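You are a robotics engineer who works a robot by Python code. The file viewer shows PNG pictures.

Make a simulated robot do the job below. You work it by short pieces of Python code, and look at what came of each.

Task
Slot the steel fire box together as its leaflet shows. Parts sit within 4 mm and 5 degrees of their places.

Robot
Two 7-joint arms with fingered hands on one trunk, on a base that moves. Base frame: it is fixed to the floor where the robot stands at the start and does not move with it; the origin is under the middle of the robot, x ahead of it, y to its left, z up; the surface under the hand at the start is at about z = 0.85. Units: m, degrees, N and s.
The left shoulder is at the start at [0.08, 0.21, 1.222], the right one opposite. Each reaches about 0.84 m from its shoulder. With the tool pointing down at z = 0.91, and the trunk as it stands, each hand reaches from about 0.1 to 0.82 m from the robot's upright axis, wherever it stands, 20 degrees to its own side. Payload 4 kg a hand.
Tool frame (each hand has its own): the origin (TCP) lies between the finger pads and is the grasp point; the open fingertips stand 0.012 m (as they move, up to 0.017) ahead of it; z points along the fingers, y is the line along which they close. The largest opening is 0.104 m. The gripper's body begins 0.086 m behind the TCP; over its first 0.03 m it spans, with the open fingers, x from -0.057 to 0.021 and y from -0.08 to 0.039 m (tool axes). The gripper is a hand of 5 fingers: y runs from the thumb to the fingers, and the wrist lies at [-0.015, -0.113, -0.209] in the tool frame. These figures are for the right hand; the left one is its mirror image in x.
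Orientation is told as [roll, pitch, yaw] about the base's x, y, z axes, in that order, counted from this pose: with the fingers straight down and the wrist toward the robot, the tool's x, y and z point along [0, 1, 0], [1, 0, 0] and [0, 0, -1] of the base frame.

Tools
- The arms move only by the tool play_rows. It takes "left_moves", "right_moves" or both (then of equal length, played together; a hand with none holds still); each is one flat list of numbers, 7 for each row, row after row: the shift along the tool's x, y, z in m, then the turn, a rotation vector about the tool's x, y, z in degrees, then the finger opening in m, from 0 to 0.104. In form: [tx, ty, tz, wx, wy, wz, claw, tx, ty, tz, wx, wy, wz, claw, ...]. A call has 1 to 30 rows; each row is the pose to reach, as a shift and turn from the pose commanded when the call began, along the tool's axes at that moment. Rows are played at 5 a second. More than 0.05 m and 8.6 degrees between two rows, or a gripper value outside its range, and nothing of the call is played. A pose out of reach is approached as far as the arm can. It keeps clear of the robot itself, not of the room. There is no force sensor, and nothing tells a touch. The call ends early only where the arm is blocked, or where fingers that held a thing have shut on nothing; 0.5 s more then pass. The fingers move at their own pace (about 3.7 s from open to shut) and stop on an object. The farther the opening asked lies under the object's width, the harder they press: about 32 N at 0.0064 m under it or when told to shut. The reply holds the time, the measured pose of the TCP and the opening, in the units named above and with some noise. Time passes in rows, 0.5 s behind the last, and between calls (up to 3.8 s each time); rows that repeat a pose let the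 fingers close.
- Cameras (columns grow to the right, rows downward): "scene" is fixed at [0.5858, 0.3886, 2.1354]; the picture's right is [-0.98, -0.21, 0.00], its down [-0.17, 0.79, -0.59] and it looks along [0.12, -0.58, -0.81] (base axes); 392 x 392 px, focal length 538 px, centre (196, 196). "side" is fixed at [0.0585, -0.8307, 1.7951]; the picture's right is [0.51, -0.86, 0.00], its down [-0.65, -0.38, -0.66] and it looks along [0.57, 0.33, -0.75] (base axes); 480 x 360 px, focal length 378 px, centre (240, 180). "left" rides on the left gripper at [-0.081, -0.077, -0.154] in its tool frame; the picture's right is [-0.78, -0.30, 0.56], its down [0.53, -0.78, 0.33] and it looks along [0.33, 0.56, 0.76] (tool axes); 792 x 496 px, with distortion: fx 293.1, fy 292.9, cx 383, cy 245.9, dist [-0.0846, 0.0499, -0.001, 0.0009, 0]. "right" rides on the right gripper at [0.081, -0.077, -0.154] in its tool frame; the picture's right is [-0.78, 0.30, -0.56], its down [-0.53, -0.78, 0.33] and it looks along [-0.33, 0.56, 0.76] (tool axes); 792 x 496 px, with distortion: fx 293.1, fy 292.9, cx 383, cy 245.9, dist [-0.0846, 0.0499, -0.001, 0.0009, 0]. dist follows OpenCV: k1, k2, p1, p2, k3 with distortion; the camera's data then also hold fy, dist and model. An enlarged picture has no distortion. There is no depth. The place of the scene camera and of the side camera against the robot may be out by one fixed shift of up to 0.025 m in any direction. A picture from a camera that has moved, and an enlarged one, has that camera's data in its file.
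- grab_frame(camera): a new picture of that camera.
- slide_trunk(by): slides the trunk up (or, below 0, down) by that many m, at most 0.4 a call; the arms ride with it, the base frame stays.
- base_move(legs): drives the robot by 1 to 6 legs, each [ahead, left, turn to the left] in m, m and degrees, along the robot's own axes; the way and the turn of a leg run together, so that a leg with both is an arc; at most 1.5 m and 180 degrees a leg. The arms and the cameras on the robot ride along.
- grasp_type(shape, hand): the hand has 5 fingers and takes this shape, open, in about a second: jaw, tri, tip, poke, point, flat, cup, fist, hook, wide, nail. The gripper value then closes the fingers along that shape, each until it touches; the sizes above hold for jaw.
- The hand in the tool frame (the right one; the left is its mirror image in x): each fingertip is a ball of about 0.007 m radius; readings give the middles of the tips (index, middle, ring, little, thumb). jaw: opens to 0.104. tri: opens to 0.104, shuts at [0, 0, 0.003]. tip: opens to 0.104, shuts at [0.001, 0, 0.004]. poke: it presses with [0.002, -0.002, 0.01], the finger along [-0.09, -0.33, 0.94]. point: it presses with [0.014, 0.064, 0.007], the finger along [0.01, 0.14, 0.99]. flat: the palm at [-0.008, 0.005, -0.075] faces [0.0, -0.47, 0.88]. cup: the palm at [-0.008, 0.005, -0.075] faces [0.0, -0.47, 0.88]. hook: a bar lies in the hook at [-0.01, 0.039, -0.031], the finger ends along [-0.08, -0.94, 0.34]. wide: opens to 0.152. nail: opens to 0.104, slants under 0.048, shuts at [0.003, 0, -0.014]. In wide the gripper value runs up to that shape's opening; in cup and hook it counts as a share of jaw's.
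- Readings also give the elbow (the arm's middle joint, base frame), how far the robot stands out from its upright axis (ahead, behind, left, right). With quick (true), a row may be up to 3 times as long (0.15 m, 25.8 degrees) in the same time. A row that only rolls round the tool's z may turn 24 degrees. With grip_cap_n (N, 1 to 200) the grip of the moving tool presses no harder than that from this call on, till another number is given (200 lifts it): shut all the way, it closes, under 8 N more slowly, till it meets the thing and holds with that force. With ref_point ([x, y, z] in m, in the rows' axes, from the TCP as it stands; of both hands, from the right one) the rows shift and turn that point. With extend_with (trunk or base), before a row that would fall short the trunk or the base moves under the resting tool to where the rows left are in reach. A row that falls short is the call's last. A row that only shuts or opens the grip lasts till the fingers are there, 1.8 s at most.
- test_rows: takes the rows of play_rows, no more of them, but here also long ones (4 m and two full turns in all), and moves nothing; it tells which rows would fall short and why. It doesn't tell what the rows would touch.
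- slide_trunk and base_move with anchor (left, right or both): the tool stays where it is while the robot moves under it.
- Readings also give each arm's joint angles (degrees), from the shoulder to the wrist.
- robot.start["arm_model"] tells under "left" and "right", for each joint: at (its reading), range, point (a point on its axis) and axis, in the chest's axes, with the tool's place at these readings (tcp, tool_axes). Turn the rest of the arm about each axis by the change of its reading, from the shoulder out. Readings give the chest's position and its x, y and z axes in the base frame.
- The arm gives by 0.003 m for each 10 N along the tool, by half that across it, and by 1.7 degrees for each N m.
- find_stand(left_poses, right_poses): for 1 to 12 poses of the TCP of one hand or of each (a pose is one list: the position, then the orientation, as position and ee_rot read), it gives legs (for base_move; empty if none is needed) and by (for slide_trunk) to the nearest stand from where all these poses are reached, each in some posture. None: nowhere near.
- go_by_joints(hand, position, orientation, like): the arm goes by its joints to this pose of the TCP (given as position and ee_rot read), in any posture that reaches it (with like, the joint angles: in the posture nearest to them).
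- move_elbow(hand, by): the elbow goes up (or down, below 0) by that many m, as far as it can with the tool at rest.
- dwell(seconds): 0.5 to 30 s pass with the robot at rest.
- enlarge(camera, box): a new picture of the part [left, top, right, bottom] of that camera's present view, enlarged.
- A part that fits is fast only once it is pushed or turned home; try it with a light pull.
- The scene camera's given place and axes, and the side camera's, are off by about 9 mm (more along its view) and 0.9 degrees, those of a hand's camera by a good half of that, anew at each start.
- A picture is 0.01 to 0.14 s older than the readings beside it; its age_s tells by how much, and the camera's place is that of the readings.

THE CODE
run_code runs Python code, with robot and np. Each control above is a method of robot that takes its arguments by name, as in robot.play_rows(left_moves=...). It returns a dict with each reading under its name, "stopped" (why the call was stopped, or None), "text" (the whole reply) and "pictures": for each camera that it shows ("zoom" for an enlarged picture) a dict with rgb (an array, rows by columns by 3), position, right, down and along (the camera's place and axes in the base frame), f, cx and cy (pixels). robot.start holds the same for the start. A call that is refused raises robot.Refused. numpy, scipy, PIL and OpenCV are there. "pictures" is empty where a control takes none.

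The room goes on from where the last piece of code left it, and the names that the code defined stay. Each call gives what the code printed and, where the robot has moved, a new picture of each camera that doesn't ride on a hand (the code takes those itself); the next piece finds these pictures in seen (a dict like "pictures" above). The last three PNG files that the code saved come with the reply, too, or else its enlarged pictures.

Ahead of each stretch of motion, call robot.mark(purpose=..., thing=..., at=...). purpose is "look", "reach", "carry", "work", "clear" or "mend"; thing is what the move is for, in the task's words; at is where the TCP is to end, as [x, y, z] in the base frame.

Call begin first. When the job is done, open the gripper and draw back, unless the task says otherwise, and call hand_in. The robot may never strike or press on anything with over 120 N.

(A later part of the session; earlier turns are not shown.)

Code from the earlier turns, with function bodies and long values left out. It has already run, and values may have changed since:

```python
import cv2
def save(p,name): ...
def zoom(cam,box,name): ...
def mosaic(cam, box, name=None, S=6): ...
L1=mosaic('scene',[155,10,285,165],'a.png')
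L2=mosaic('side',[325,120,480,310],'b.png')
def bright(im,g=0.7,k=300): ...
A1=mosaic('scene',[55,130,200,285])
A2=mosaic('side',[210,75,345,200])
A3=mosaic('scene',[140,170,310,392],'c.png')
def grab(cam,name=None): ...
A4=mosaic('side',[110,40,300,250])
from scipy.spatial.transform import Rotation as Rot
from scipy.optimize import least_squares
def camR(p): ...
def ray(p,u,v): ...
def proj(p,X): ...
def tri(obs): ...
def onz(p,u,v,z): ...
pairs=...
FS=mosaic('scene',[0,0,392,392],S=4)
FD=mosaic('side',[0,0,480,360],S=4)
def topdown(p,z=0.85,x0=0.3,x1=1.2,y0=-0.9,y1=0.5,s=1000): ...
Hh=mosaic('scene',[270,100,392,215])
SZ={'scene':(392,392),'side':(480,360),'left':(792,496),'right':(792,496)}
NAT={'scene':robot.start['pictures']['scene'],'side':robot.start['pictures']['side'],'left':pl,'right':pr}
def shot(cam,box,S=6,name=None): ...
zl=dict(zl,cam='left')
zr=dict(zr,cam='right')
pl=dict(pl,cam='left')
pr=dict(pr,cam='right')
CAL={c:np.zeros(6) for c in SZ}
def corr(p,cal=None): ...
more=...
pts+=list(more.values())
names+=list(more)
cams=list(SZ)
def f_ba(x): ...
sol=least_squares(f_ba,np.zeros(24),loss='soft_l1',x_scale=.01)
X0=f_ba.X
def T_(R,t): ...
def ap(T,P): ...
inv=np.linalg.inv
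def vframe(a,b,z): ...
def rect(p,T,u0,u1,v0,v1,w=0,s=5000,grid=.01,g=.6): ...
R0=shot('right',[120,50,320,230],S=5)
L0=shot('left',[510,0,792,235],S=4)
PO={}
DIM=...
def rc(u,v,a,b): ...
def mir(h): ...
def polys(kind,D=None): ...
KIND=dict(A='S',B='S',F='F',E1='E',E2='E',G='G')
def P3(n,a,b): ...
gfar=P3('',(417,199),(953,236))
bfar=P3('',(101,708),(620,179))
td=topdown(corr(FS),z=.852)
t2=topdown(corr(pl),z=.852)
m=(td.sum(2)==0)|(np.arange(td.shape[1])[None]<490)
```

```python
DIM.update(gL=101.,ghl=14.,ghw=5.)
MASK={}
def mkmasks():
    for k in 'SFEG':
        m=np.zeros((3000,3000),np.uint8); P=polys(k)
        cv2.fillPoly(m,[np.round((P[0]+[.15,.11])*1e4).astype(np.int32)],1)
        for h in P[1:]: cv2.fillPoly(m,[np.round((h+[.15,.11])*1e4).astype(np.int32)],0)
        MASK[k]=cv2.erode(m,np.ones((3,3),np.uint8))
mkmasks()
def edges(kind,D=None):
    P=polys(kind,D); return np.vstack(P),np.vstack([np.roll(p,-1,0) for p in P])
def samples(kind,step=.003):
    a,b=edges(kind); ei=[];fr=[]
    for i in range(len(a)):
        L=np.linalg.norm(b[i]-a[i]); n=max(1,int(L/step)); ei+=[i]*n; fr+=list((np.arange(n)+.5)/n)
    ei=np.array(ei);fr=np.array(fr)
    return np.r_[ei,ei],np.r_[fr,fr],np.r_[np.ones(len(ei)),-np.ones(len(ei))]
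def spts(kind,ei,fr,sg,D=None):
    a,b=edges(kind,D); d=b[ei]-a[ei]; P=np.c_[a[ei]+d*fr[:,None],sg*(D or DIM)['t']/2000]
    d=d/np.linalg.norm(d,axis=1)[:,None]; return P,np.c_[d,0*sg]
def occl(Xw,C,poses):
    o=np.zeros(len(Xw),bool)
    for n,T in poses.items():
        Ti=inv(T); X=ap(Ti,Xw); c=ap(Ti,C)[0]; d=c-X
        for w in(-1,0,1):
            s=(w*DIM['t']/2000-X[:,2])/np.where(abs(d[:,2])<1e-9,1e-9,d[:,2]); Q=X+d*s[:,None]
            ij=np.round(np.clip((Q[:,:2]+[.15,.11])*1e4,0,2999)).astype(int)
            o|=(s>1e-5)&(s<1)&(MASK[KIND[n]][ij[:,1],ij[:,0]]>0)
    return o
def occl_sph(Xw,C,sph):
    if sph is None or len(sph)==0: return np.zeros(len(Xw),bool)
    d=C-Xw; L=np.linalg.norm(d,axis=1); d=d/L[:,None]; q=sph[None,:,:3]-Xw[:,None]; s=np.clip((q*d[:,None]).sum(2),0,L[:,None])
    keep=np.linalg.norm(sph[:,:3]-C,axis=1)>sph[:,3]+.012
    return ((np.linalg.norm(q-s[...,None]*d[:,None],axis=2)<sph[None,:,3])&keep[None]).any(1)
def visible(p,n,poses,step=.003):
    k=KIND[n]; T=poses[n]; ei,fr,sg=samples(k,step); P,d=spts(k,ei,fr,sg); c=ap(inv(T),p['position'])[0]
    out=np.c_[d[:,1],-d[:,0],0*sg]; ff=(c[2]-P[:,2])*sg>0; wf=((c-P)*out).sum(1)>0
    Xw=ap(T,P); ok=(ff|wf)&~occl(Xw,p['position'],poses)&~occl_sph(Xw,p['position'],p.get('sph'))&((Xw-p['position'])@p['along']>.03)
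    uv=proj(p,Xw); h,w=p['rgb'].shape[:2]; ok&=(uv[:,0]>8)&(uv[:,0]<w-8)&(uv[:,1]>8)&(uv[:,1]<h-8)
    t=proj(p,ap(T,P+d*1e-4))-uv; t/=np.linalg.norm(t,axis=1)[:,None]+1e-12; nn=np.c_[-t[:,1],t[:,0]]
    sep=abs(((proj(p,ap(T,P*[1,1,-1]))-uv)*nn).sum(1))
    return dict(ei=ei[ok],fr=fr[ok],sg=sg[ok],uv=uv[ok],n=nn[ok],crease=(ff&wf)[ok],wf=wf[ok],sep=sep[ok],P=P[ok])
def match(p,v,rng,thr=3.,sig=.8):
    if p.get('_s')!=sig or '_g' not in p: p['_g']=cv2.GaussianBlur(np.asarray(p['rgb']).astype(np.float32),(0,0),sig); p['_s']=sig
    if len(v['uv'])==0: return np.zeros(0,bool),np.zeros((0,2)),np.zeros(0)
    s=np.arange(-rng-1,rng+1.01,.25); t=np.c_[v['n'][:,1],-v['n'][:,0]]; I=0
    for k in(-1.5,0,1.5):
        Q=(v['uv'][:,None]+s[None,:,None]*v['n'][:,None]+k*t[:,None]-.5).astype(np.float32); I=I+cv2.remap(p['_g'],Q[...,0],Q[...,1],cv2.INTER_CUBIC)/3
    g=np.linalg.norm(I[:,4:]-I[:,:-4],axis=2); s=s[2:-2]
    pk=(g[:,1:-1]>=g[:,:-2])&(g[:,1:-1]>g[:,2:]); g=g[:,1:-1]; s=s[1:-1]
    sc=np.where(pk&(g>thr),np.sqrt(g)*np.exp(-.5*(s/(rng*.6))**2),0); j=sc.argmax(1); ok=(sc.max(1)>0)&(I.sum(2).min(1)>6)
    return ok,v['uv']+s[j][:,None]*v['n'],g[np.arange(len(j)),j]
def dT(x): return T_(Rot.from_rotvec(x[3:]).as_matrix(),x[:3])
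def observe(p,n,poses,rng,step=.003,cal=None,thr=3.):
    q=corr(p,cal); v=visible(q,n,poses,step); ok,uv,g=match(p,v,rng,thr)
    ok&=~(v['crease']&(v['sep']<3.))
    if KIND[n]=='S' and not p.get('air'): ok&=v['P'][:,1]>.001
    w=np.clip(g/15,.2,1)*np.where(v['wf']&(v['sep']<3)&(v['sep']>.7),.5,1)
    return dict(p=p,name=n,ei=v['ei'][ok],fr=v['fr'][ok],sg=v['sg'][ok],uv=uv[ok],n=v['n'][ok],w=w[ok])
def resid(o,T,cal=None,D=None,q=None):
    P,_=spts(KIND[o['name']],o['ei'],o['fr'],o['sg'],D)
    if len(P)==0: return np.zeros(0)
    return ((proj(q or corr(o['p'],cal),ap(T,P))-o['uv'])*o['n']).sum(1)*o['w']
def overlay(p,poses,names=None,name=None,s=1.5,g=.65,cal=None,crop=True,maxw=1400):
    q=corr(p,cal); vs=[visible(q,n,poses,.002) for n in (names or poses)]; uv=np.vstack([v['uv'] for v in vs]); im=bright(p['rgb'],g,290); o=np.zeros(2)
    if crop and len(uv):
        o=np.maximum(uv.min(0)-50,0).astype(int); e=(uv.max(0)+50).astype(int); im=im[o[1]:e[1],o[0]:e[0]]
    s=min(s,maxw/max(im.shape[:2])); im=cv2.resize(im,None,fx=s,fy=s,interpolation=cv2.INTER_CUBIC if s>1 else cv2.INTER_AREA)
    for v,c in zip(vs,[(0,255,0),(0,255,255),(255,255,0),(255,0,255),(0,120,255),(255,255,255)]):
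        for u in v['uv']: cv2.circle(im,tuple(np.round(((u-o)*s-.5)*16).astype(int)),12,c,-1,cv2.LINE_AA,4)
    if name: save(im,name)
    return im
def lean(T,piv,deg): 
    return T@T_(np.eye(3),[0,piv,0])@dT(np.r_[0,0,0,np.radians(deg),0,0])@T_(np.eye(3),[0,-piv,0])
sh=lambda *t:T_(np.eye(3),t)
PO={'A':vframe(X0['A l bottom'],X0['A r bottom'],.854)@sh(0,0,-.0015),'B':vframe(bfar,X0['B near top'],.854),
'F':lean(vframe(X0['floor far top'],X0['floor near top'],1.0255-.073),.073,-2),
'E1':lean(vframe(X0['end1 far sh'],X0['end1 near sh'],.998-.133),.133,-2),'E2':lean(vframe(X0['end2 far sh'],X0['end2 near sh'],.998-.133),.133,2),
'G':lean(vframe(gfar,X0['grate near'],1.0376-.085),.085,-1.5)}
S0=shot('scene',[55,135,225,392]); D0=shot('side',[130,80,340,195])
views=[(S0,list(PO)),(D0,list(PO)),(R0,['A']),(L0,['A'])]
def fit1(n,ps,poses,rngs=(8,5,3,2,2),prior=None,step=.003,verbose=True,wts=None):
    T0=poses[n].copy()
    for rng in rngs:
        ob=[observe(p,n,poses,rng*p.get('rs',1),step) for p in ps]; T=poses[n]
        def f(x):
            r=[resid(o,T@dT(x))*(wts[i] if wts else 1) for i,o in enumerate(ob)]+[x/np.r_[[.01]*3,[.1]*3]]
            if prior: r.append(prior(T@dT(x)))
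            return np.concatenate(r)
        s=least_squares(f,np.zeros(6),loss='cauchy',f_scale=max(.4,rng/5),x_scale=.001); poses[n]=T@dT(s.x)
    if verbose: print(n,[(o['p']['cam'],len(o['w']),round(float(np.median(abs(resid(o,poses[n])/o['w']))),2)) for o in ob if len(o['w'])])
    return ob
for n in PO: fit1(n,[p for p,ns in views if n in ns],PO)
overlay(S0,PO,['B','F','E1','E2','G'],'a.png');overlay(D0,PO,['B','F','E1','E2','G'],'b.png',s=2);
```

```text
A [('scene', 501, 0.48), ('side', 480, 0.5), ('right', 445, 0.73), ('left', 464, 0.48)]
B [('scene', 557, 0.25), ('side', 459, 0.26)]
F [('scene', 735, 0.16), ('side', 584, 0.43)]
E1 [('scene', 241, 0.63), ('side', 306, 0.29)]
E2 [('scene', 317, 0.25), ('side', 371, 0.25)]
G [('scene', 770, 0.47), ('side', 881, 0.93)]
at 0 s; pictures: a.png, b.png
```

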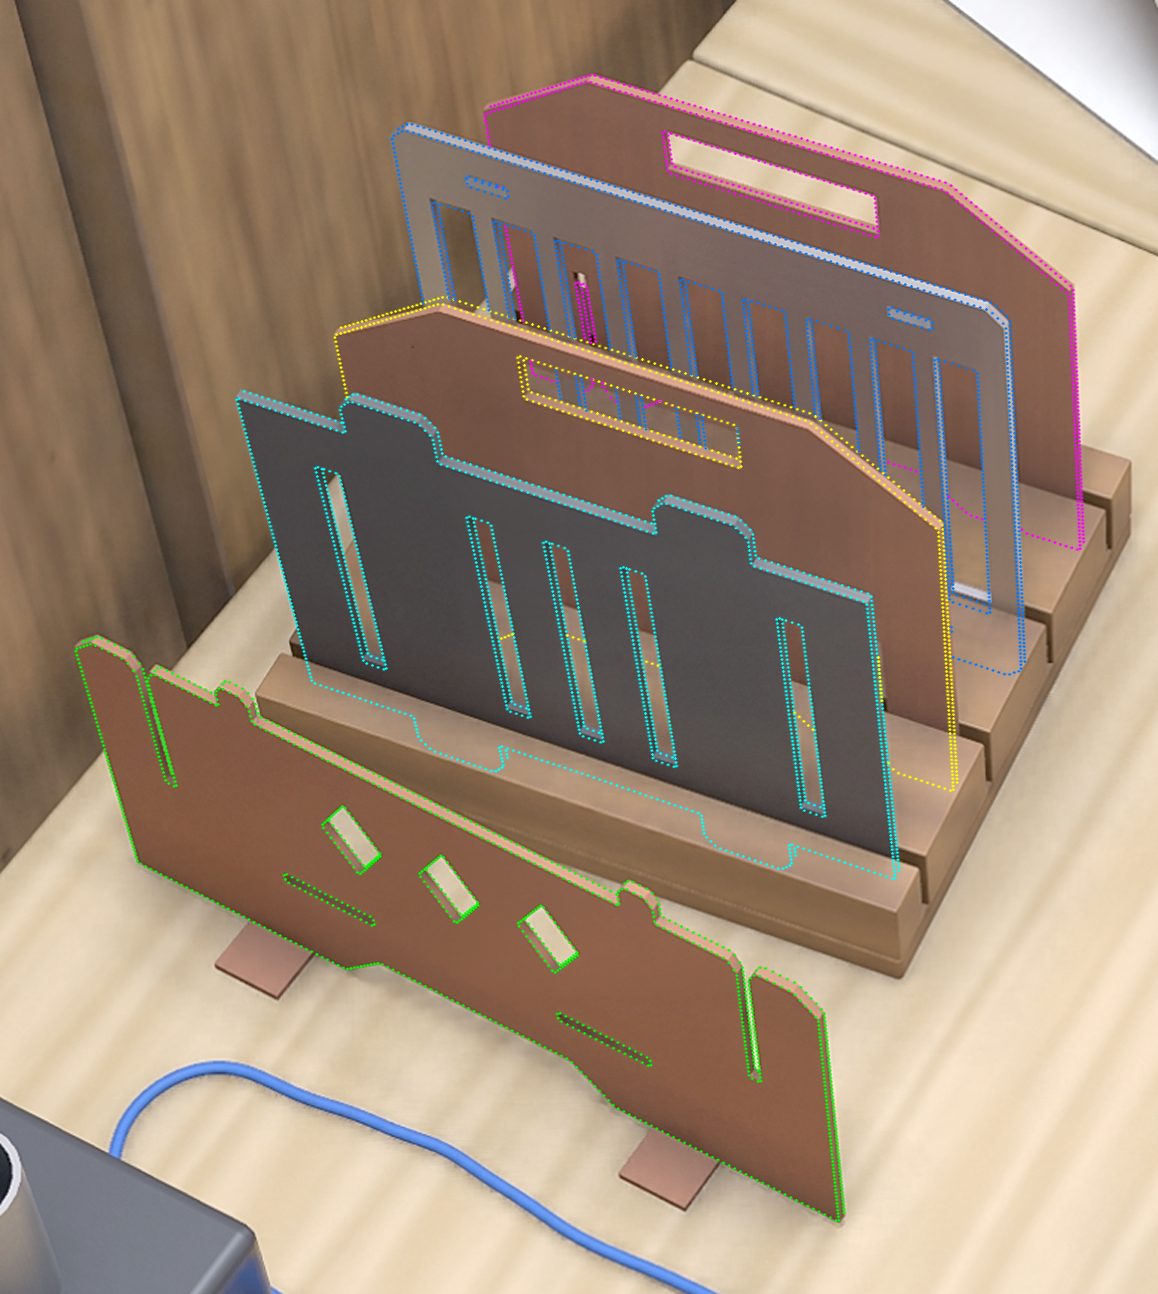

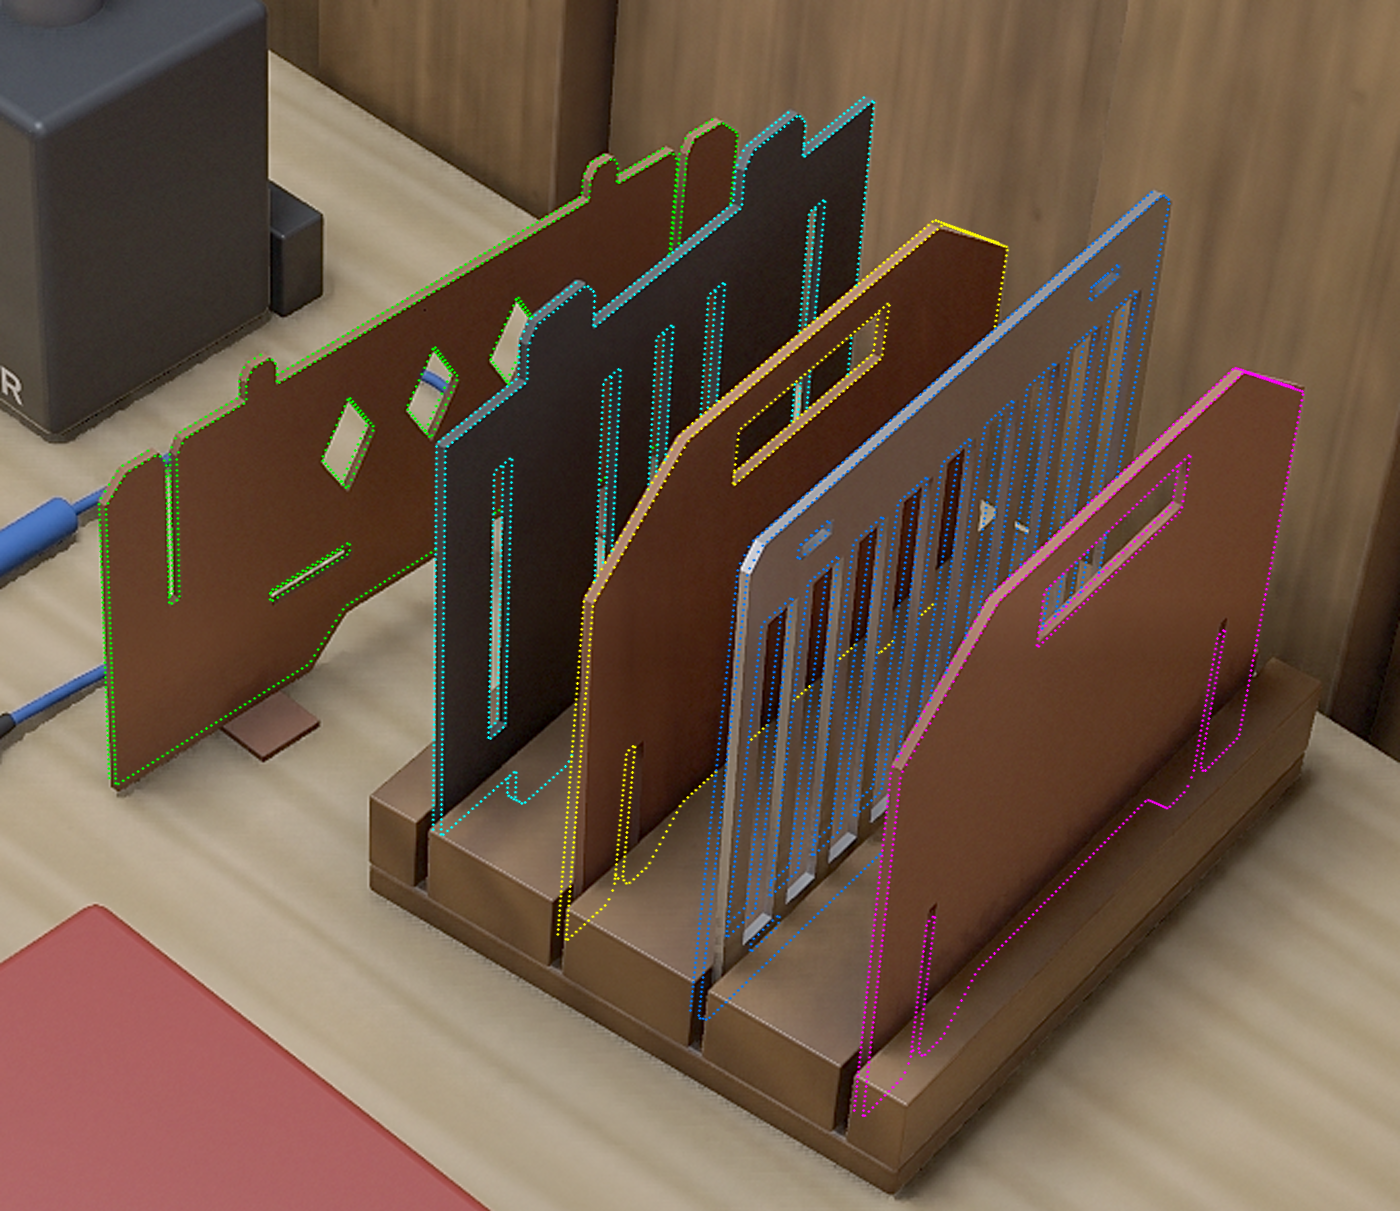

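```python
_occl=occl
RK=vframe(X0['rack top c'],X0['rack c2 top'],.852)
def occl(Xw,C,poses):
    q=ap(inv(RK),Xw)
    return _occl(Xw,C,poses)|((abs(q[:,0])<.095)&(q[:,1]<.043)&(q[:,2]<0)&(q[:,2]>-.22))
PO['E1']=lean(vframe(X0['end1 far sh'],X0['end1 near sh'],.998-.133),.133,2); PO['G']=lean(vframe(gfar,X0['grate near'],1.0376-.085),.085,2)
for n in('E1','G'): fit1(n,[S0,D0],PO,rngs=(5,3,2,2))
# hand/arm occlusion for the side view of A
def Rtool(rpy): return Rot.from_euler('xyz',rpy,degrees=True).as_matrix()@np.array([[0,1,0],[1,0,0],[0,0,-1.]]).T
def TT(st,h): return T_(Rtool(st[h+'_ee_rot']),st[h+'_position'])
def caps(a,b,r0,r1,n=None):
    a=np.array(a,float);b=np.array(b,float); n=n or int(np.linalg.norm(b-a)/(.6*min(r0,r1)))+2; t=np.linspace(0,1,n)[:,None]
    return np.c_[a+(b-a)*t,r0+(r1-r0)*t]
D0['sph']=np.c_[ap(TT(robot.start,'right'),[[0,-.06,z] for z in np.linspace(0,-.15,16)]),np.linspace(.012,.04,16)]
free=['t','sH','sx','sw','sd','pg','pw','ph','tv','th','tl','tu','dv','dh','dw','du','ar','fL','fH','ft','fw','fs','fv','eL','es','et','ed','hw','h0','h1','gL','gH','gp','gs','gv','ghl','ghw','ex','sL']
ns=list(PO)
for it,rng in enumerate((4,3,2,1.5,1.5)):
    ob=[observe(p,n,PO,rng,.004) for p,nn in views for n in nn]
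    def unp(x):
        cal={c:CAL[c]+x[6*i:6*i+6] for i,c in enumerate(cams)}; po={n:PO[n]@dT(x[24+6*i:30+6*i]) for i,n in enumerate(ns)}
        D=dict(DIM); D.update({k:DIM[k]+x[60+i]*1000 for i,k in enumerate(free)}); return cal,po,D
    def f(x):
        cal,po,D=unp(x); r=[resid(o,po[o['name']],cal,D) for o in ob]; r=np.concatenate(r); r=np.sign(r)*np.sqrt(np.log1p((r/.5)**2))*.7
        pr_=[cal[c]/np.array([.016]*3+[.012]*3 if c in('scene','side') else [.004]*3+[.007]*3) for c in cams]
        pr_.append(np.array([po['A'][2,0],po['A'][2,2],po['B'][2,0],po['B'][2,2]]+[po[n][2,0] for n in('F','E1','E2','G')])/.0003)
        pr_.append(np.array([po['A'][2,3]-po['B'][2,3],po['E1'][2,3]-po['E2'][2,3]])/.00005)
        pr_.append(x[60:]/.002); pr_.append([(D['sL']-130)/.02])
        return np.concatenate([r]+pr_)
    s=least_squares(f,np.zeros(60+len(free)),x_scale=.001,max_nfev=15); cal,po,D=unp(s.x); CAL.update(cal);PO.update(po);DIM.update(D);mkmasks()
print({k:round(float(v),2) for k,v in DIM.items()})
for c in cams: print(c,CAL[c][:3]*1000,np.degrees(CAL[c][3:]))
def desc(T): return 'pos %s yaw %.2f uz %.2f wz %.2f vz %.2f'%(T[:3,3],np.degrees(np.arctan2(T[1,0],T[0,0])),np.degrees(np.arcsin(T[2,0])),np.degrees(np.arcsin(np.clip(T[2,2],-1,1))),np.degrees(np.arcsin(np.clip(T[2,1],-1,1))))
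for n in PO: print(n,desc(PO[n]))
print([(o['p']['cam'],o['name'],round(float(np.median(abs(resid(o,PO[o['name']])/o['w']))),2)) for o in ob])
overlay(S0,PO,['B','F','E1','E2','G'],'a.png');overlay(R0,PO,['A'],'b.png',s=2);
```

```text
E1 [('scene', 302, 0.25), ('side', 296, 0.26)]
G [('scene', 841, 0.25), ('side', 1108, 0.25)]
{'t': 3.09, 'sL': 130.0, 'sH': 122.06, 'sx': 105.06, 'sw': 4.08, 'sd': 61.94, 'pg': 70.03, 'pw': 11.97, 'ph': 11.01, 'tv': 39.49, 'th': 4.96, 'tl': 32.93, 'tu': 50.01, 'dv': 82.06, 'dh': 18.13, 'dw': 11.05, 'du': 35.0, 'ar': 15.15, 'fL': 101.0, 'fH': 72.55, 'ft': 17.51, 'fw': 30.0, 'fs': 8.07, 'fv': 50.04, 'eL': 100.0, 'eH': 165.0, 'es': 135.03, 'et': 59.94, 'ex': 74.95, 'ed': 58.42, 'hw': 36.05, 'h0': 133.98, 'h1': 152.04, 'gL': 101.05, 'gH': 90.32, 'gp': 21.01, 'gs': 13.96, 'gv': 60.23, 'ghl': 13.89, 'ghw': 4.49, 'gc': 5.0}
scene [9.337  8.3526 7.1617] [ 1.3786  0.3911 -0.8263]
side [ -9.7816  17.9759 -17.8337] [ 0.1217 -0.3016 -0.1053]
left [-1.4489 -3.242   2.1898] [-0.028  -0.1276  0.2338]
right [-0.376   1.6915 -1.5718] [-0.1737 -0.1446 -0.2349]
A pos [ 0.6766 -0.1558  0.8514] yaw -95.46 uz -0.00 wz -0.00 vz 90.00
B pos [ 0.9556 -0.3348  0.8514] yaw 163.08 uz -0.00 wz 0.00 vz 90.00
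F pos [ 0.9416 -0.4177  0.9504] yaw 171.03 uz 0.00 wz -1.58 vz 88.42
E1 pos [ 0.9334 -0.4695  0.8605] yaw 171.03 uz 0.00 wz -1.54 vz 88.46
E2 pos [ 0.9179 -0.5683  0.8605] yaw 171.03 uz 0.00 wz -1.51 vz 88.49
G pos [ 0.9261 -0.5165  0.9501] yaw 171.03 uz -0.00 wz -1.59 vz 88.41
[('scene', 'A', 0.01), ('scene', 'B', 0.01), ('scene', 'F', 0.01), ('scene', 'E1', 0.02), ('scene', 'E2', 0.04), ('scene', 'G', 0.01), ('side', 'A', 0.02), ('side', 'B', 0.01), ('side', 'F', 0.01), ('side', 'E1', 0.23), ('side', 'E2', 0.02), ('side', 'G', 0.01), ('right', 'A', 0.03), ('left', 'A', 0.02)]
at 0 s; pictures: a.png, b.png
```

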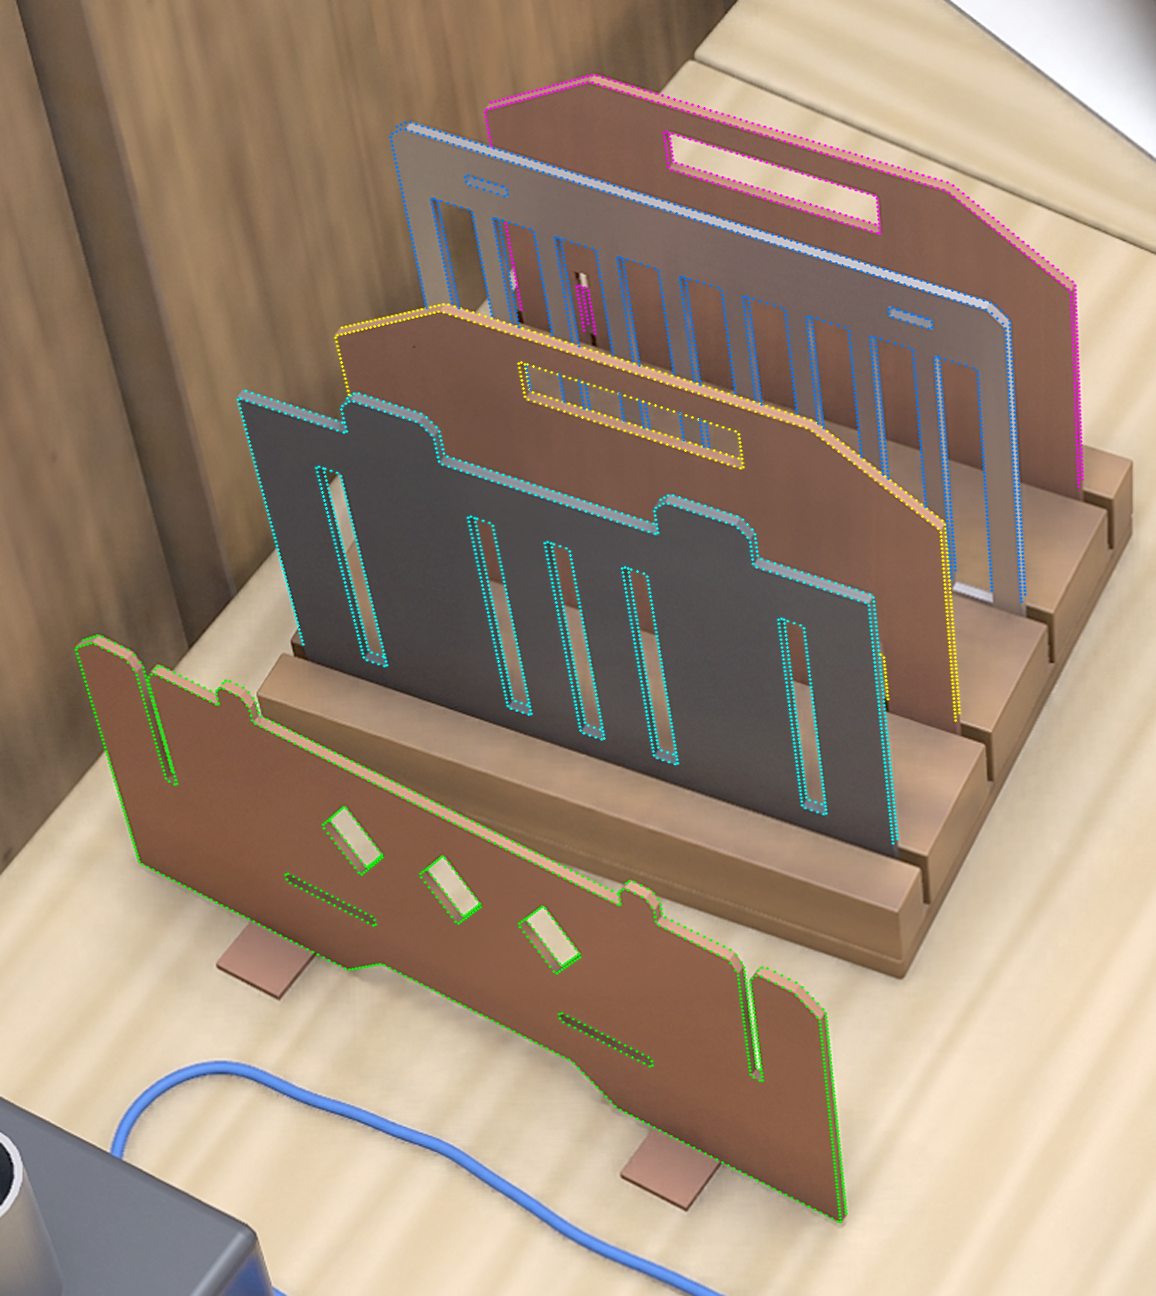

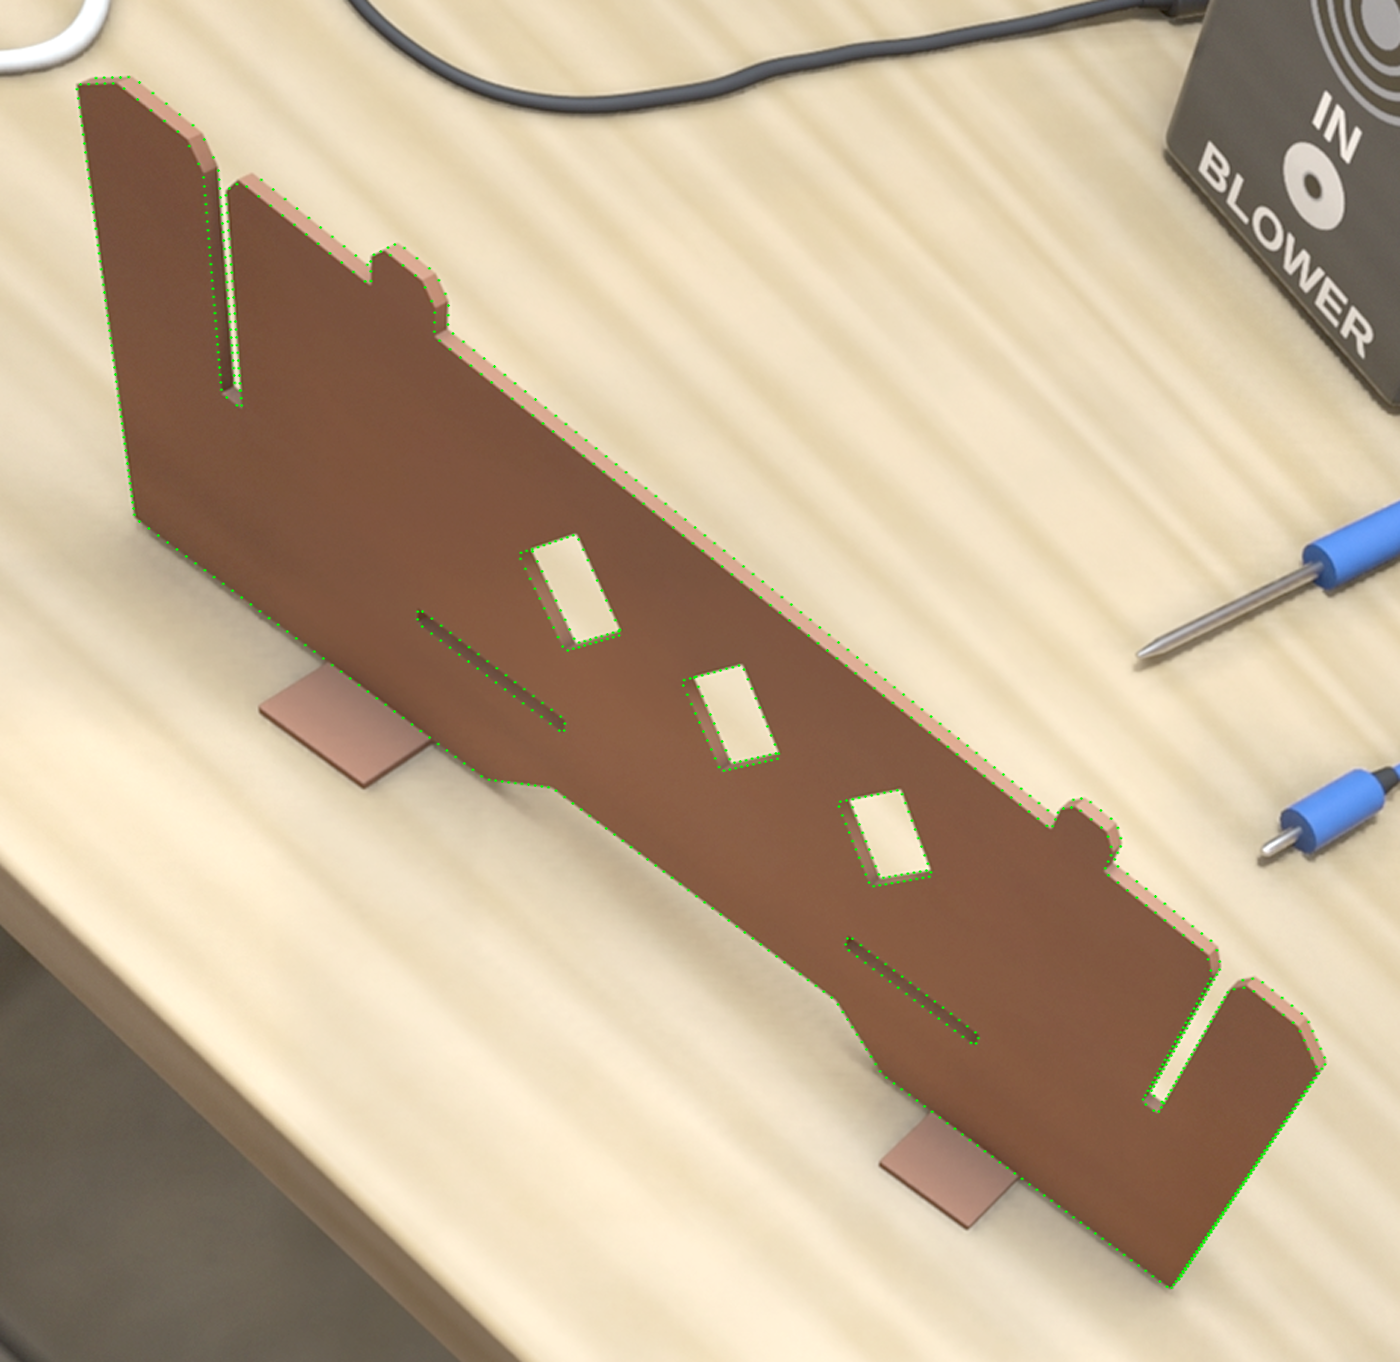

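```python
DIM.update({k:round(v*2)/2 for k,v in DIM.items()}); DIM.update(ed=62.,gH=90.,gv=60.); mkmasks(); print(DIM)
PO0={k:v.copy() for k,v in PO.items()}; OB0=ob
TR=TT(robot.start,'right')
Hs=shot('scene',[270,125,392,210]); Hd=shot('side',[120,90,205,178]); Hr=shot('right',[320,170,620,420],S=3)
def mark3(p,P,name,s=2):
    im=cv2.resize(bright(p['rgb'],.6,300),None,fx=s,fy=s,interpolation=cv2.INTER_CUBIC)
    for u in proj(corr(p),P): cv2.circle(im,tuple(np.round(u*s).astype(int)),3,(255,0,0),-1)
    save(im,name)
tips=ap(TR,robot.start['right_fingertips'])
mark3(Hs,tips,'a.png');mark3(Hd,tips,'b.png');mark3(Hr,tips,'c.png',1)
```

```text
{'t': 3.0, 'sL': 130.0, 'sH': 122.0, 'sx': 105.0, 'sw': 4.0, 'sd': 62.0, 'pg': 70.0, 'pw': 12.0, 'ph': 11.0, 'tv': 39.5, 'th': 5.0, 'tl': 33.0, 'tu': 50.0, 'dv': 82.0, 'dh': 18.0, 'dw': 11.0, 'du': 35.0, 'ar': 15.0, 'fL': 101.0, 'fH': 72.5, 'ft': 17.5, 'fw': 30.0, 'fs': 8.0, 'fv': 50.0, 'eL': 100.0, 'eH': 165.0, 'es': 135.0, 'et': 60.0, 'ex': 75.0, 'ed': 62.0, 'hw': 36.0, 'h0': 134.0, 'h1': 152.0, 'gL': 101.0, 'gH': 90.0, 'gp': 21.0, 'gs': 14.0, 'gv': 60.0, 'ghl': 14.0, 'ghw': 4.5, 'gc': 5.0}
at 0 s; pictures: a.png, b.png, c.png
```

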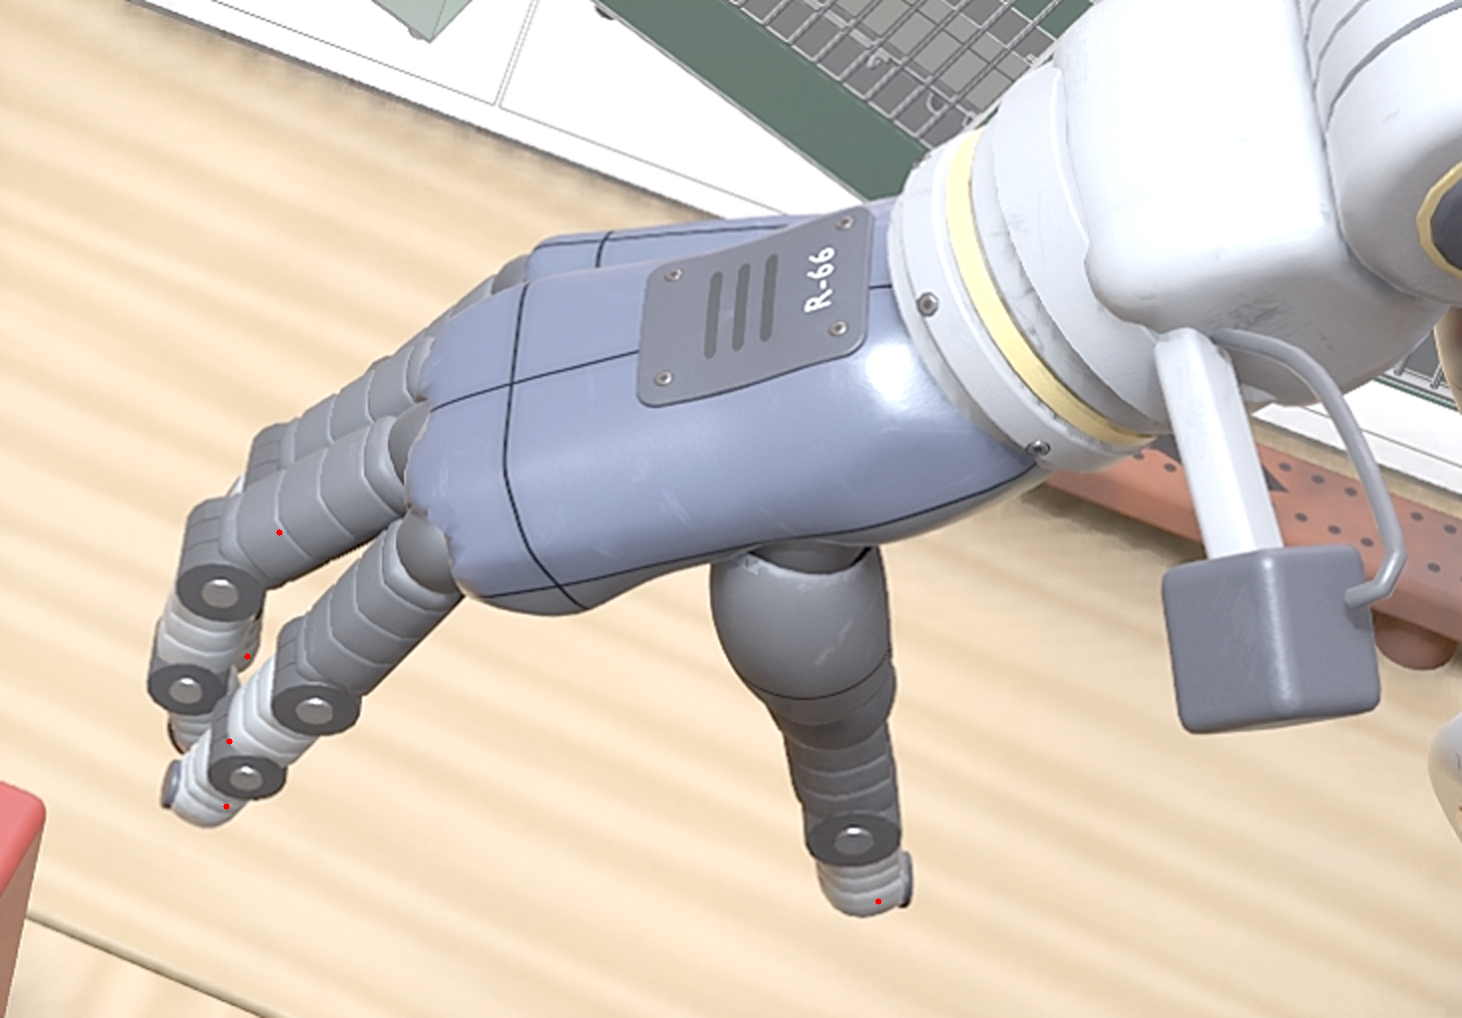

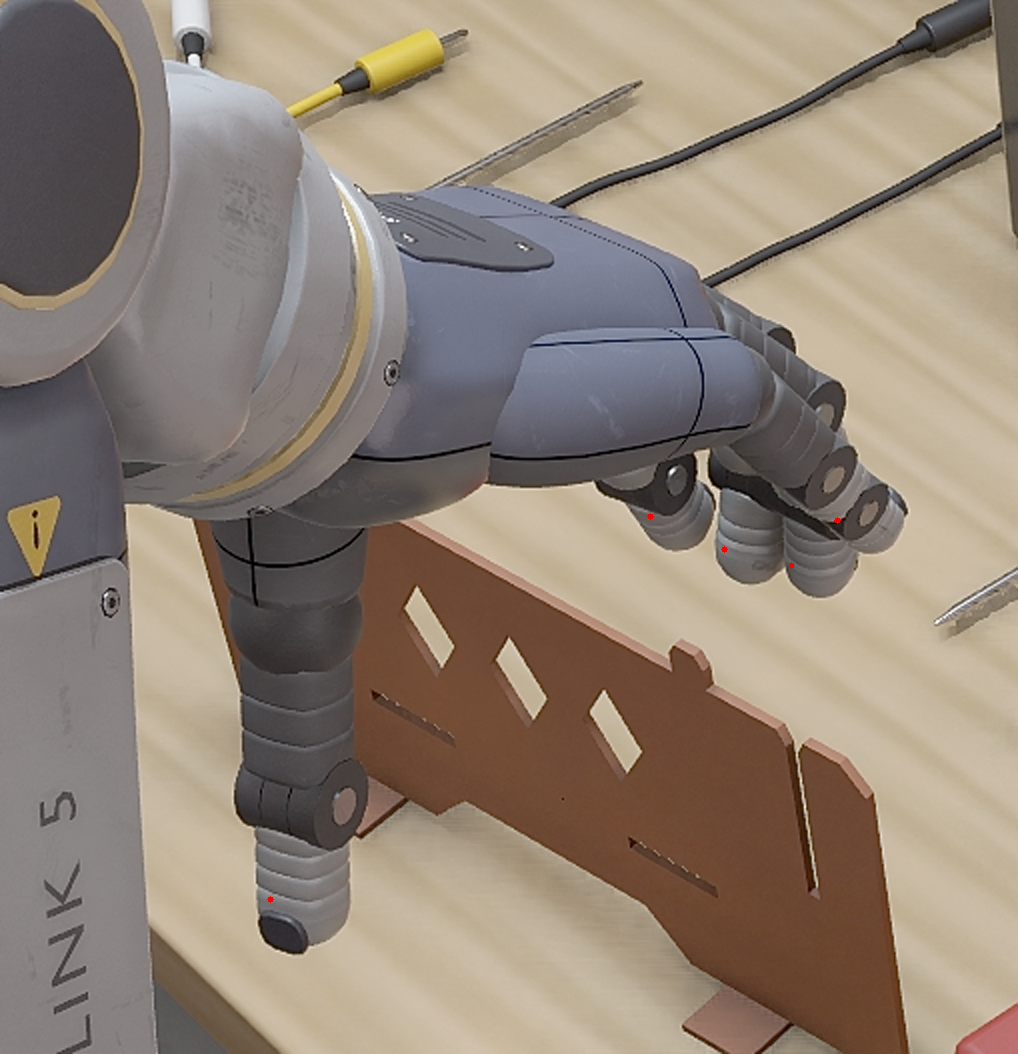

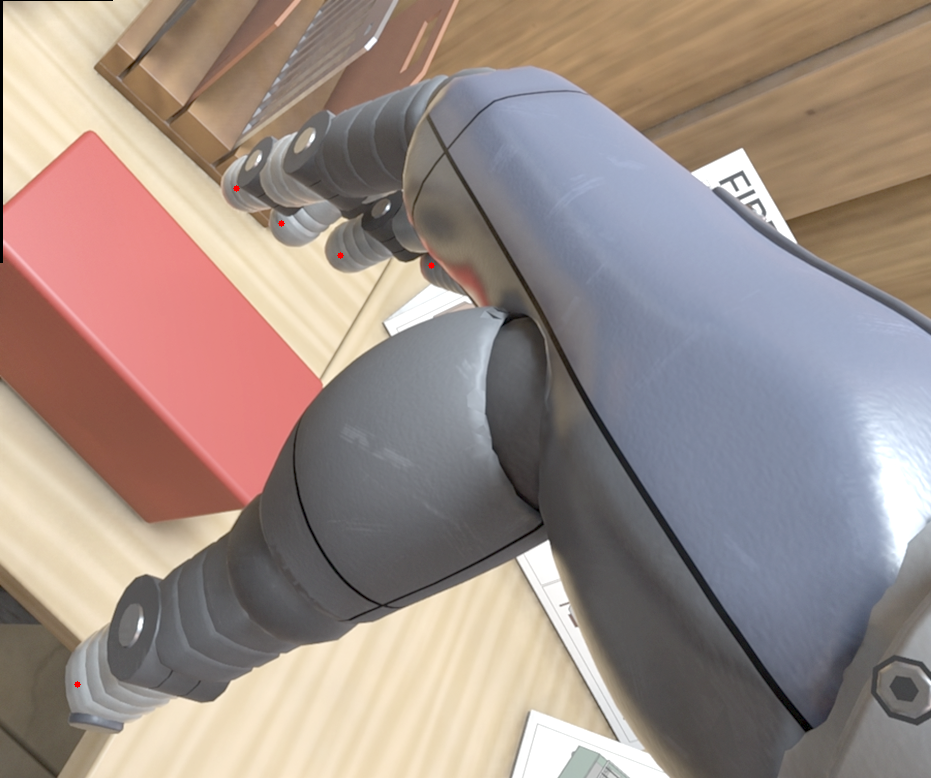

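```python
TIP=np.array([[.006,.059,.003],[-.011,.059,.004],[-.028,.06,0],[-.043,.057,-.019],[0,-.059,.002]])
Hl=shot('left',[250,170,470,420],S=3); TL=TT(robot.start,'left')
PTOB=[(Hs,ap(TR,TIP[i])[0],np.array(uv)/2,1.5) for i,uv in[(0,(203,795)),(4,(860,882))]]
PTOB+=[(Hd,ap(TR,TIP[i])[0],np.array(uv)/2,1.5) for i,uv in enumerate([(676,518),(748,551),(819,564),(872,522),(302,910)])]
PTOB+=[(Hr,ap(TR,TIP[i])[0],np.array(uv),4.) for i,uv in[(0,(247,187)),(1,(294,222)),(2,(350,247)),(4,(100,685))]]
PRI={c:np.array([.016]*3+[.012]*3 if c in('scene','side') else [.004]*3+[.007]*3) for c in cams}
def rob(r,s=.5): return np.sign(r)*np.sqrt(np.log1p((r/s)**2))
def ba0():
    ob=[observe(p,n,PO,2,.005) for p,nn in views for n in nn]
    def unp(x):
        return {c:CAL[c]+x[6*i:6*i+6] for i,c in enumerate(cams)},{n:PO[n]@dT(x[24+6*i:30+6*i]) for i,n in enumerate(ns)}
    def f(x):
        cal,po=unp(x); r=rob(np.concatenate([resid(o,po[o['name']],cal) for o in ob]))*.7
        pr_=[cal[c]/PRI[c] for c in cams]
        pr_.append(np.array([po['A'][2,0],po['A'][2,2],po['B'][2,0],po['B'][2,2]]+[po[n][2,0] for n in('F','E1','E2','G')])/.0003)
        pr_+=[(proj(corr(p,cal),X)[0]-uv)/s for p,X,uv,s in PTOB]
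        return np.concatenate([r]+pr_)
    s=least_squares(f,np.zeros(60),x_scale=.001,max_nfev=30); cal,po=unp(s.x); CAL.update(cal);PO.update(po)
    print(f(s.x)[-2*len(PTOB):])
ba0()
for c in cams: print(c,CAL[c][:3]*1000,np.degrees(CAL[c][3:]))
for n in PO: print(n,desc(PO[n]))
for n,a,b in[('iPIP',(313,710),(305,139)),('iDIP',(246,777),(253,161)),('tIP',(852,838),(131,625)),('screw',(1038,447),(903,688))]:
    X,e=tri([(corr(Hs),a[0]/2,a[1]/2),(corr(Hr),*b)]); print(n,ap(inv(TR),X),e)
# side-on rectified views of the hand in the plane x_tool = const
Tp=TR@T_(np.array([[0,1,0],[0,0,-1],[-1,0,0.]]).T,[0.005,0,0])
save(rect(Hs,Tp,-.13,.09,-.02,.19,s=4500),'a.png')
Tp=TR@T_(np.array([[0,1,0],[0,0,-1],[-1,0,0.]]).T,[-.045,0,0])
save(rect(Hd,Tp,-.13,.09,-.02,.19,s=4500),'b.png')
mark3(Hl,ap(TL,TIP*[-1,1,1]),'c.png',1)
```

```text
[-5.1819 -4.6956 -5.4002 -5.6264  9.2853  1.0072  9.1102  1.307   9.6967  0.9528  7.4287  2.1398 10.9531 -0.3702  2.184  -0.0238  1.7492  0.3139  1.7938
  0.5217  5.2102 -3.9142]
scene [10.8112 11.2622  4.0434] [ 1.4019  0.4401 -0.7614]
side [-15.8208  17.3641 -19.5924] [ 0.0998 -0.2393 -0.0465]
left [-4.2788  0.3926  0.9859] [ 0.0272 -0.0882  0.2883]
right [-3.4245  1.5477 -5.3426] [-0.206  -0.1449 -0.1806]
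A pos [ 0.6736 -0.1524  0.853 ] yaw -95.54 uz -0.00 wz -0.00 vz 90.00
B pos [ 0.9523 -0.3317  0.853 ] yaw 162.99 uz -0.00 wz 0.00 vz 90.00
F pos [ 0.9381 -0.4146  0.952 ] yaw 170.94 uz 0.00 wz -1.60 vz 88.40
E1 pos [ 0.9299 -0.4664  0.862 ] yaw 170.94 uz 0.00 wz -1.54 vz 88.46
E2 pos [ 0.9142 -0.5652  0.8621] yaw 170.94 uz 0.00 wz -1.55 vz 88.45
G pos [ 0.9224 -0.5133  0.952 ] yaw 170.95 uz -0.00 wz -1.62 vz 88.38
iPIP [[ 0.0161  0.0446 -0.0373]] [0.0001 0.0001]
iDIP [[ 0.0139  0.053  -0.0132]] [0.0002 0.0002]
tIP [[ 0.0098 -0.0527 -0.0204]] [0.0002 0.0002]
screw [[ 0.0145 -0.0578 -0.1309]] [0.0003 0.0003]
at 0 s; pictures: a.png, b.png, c.png
```

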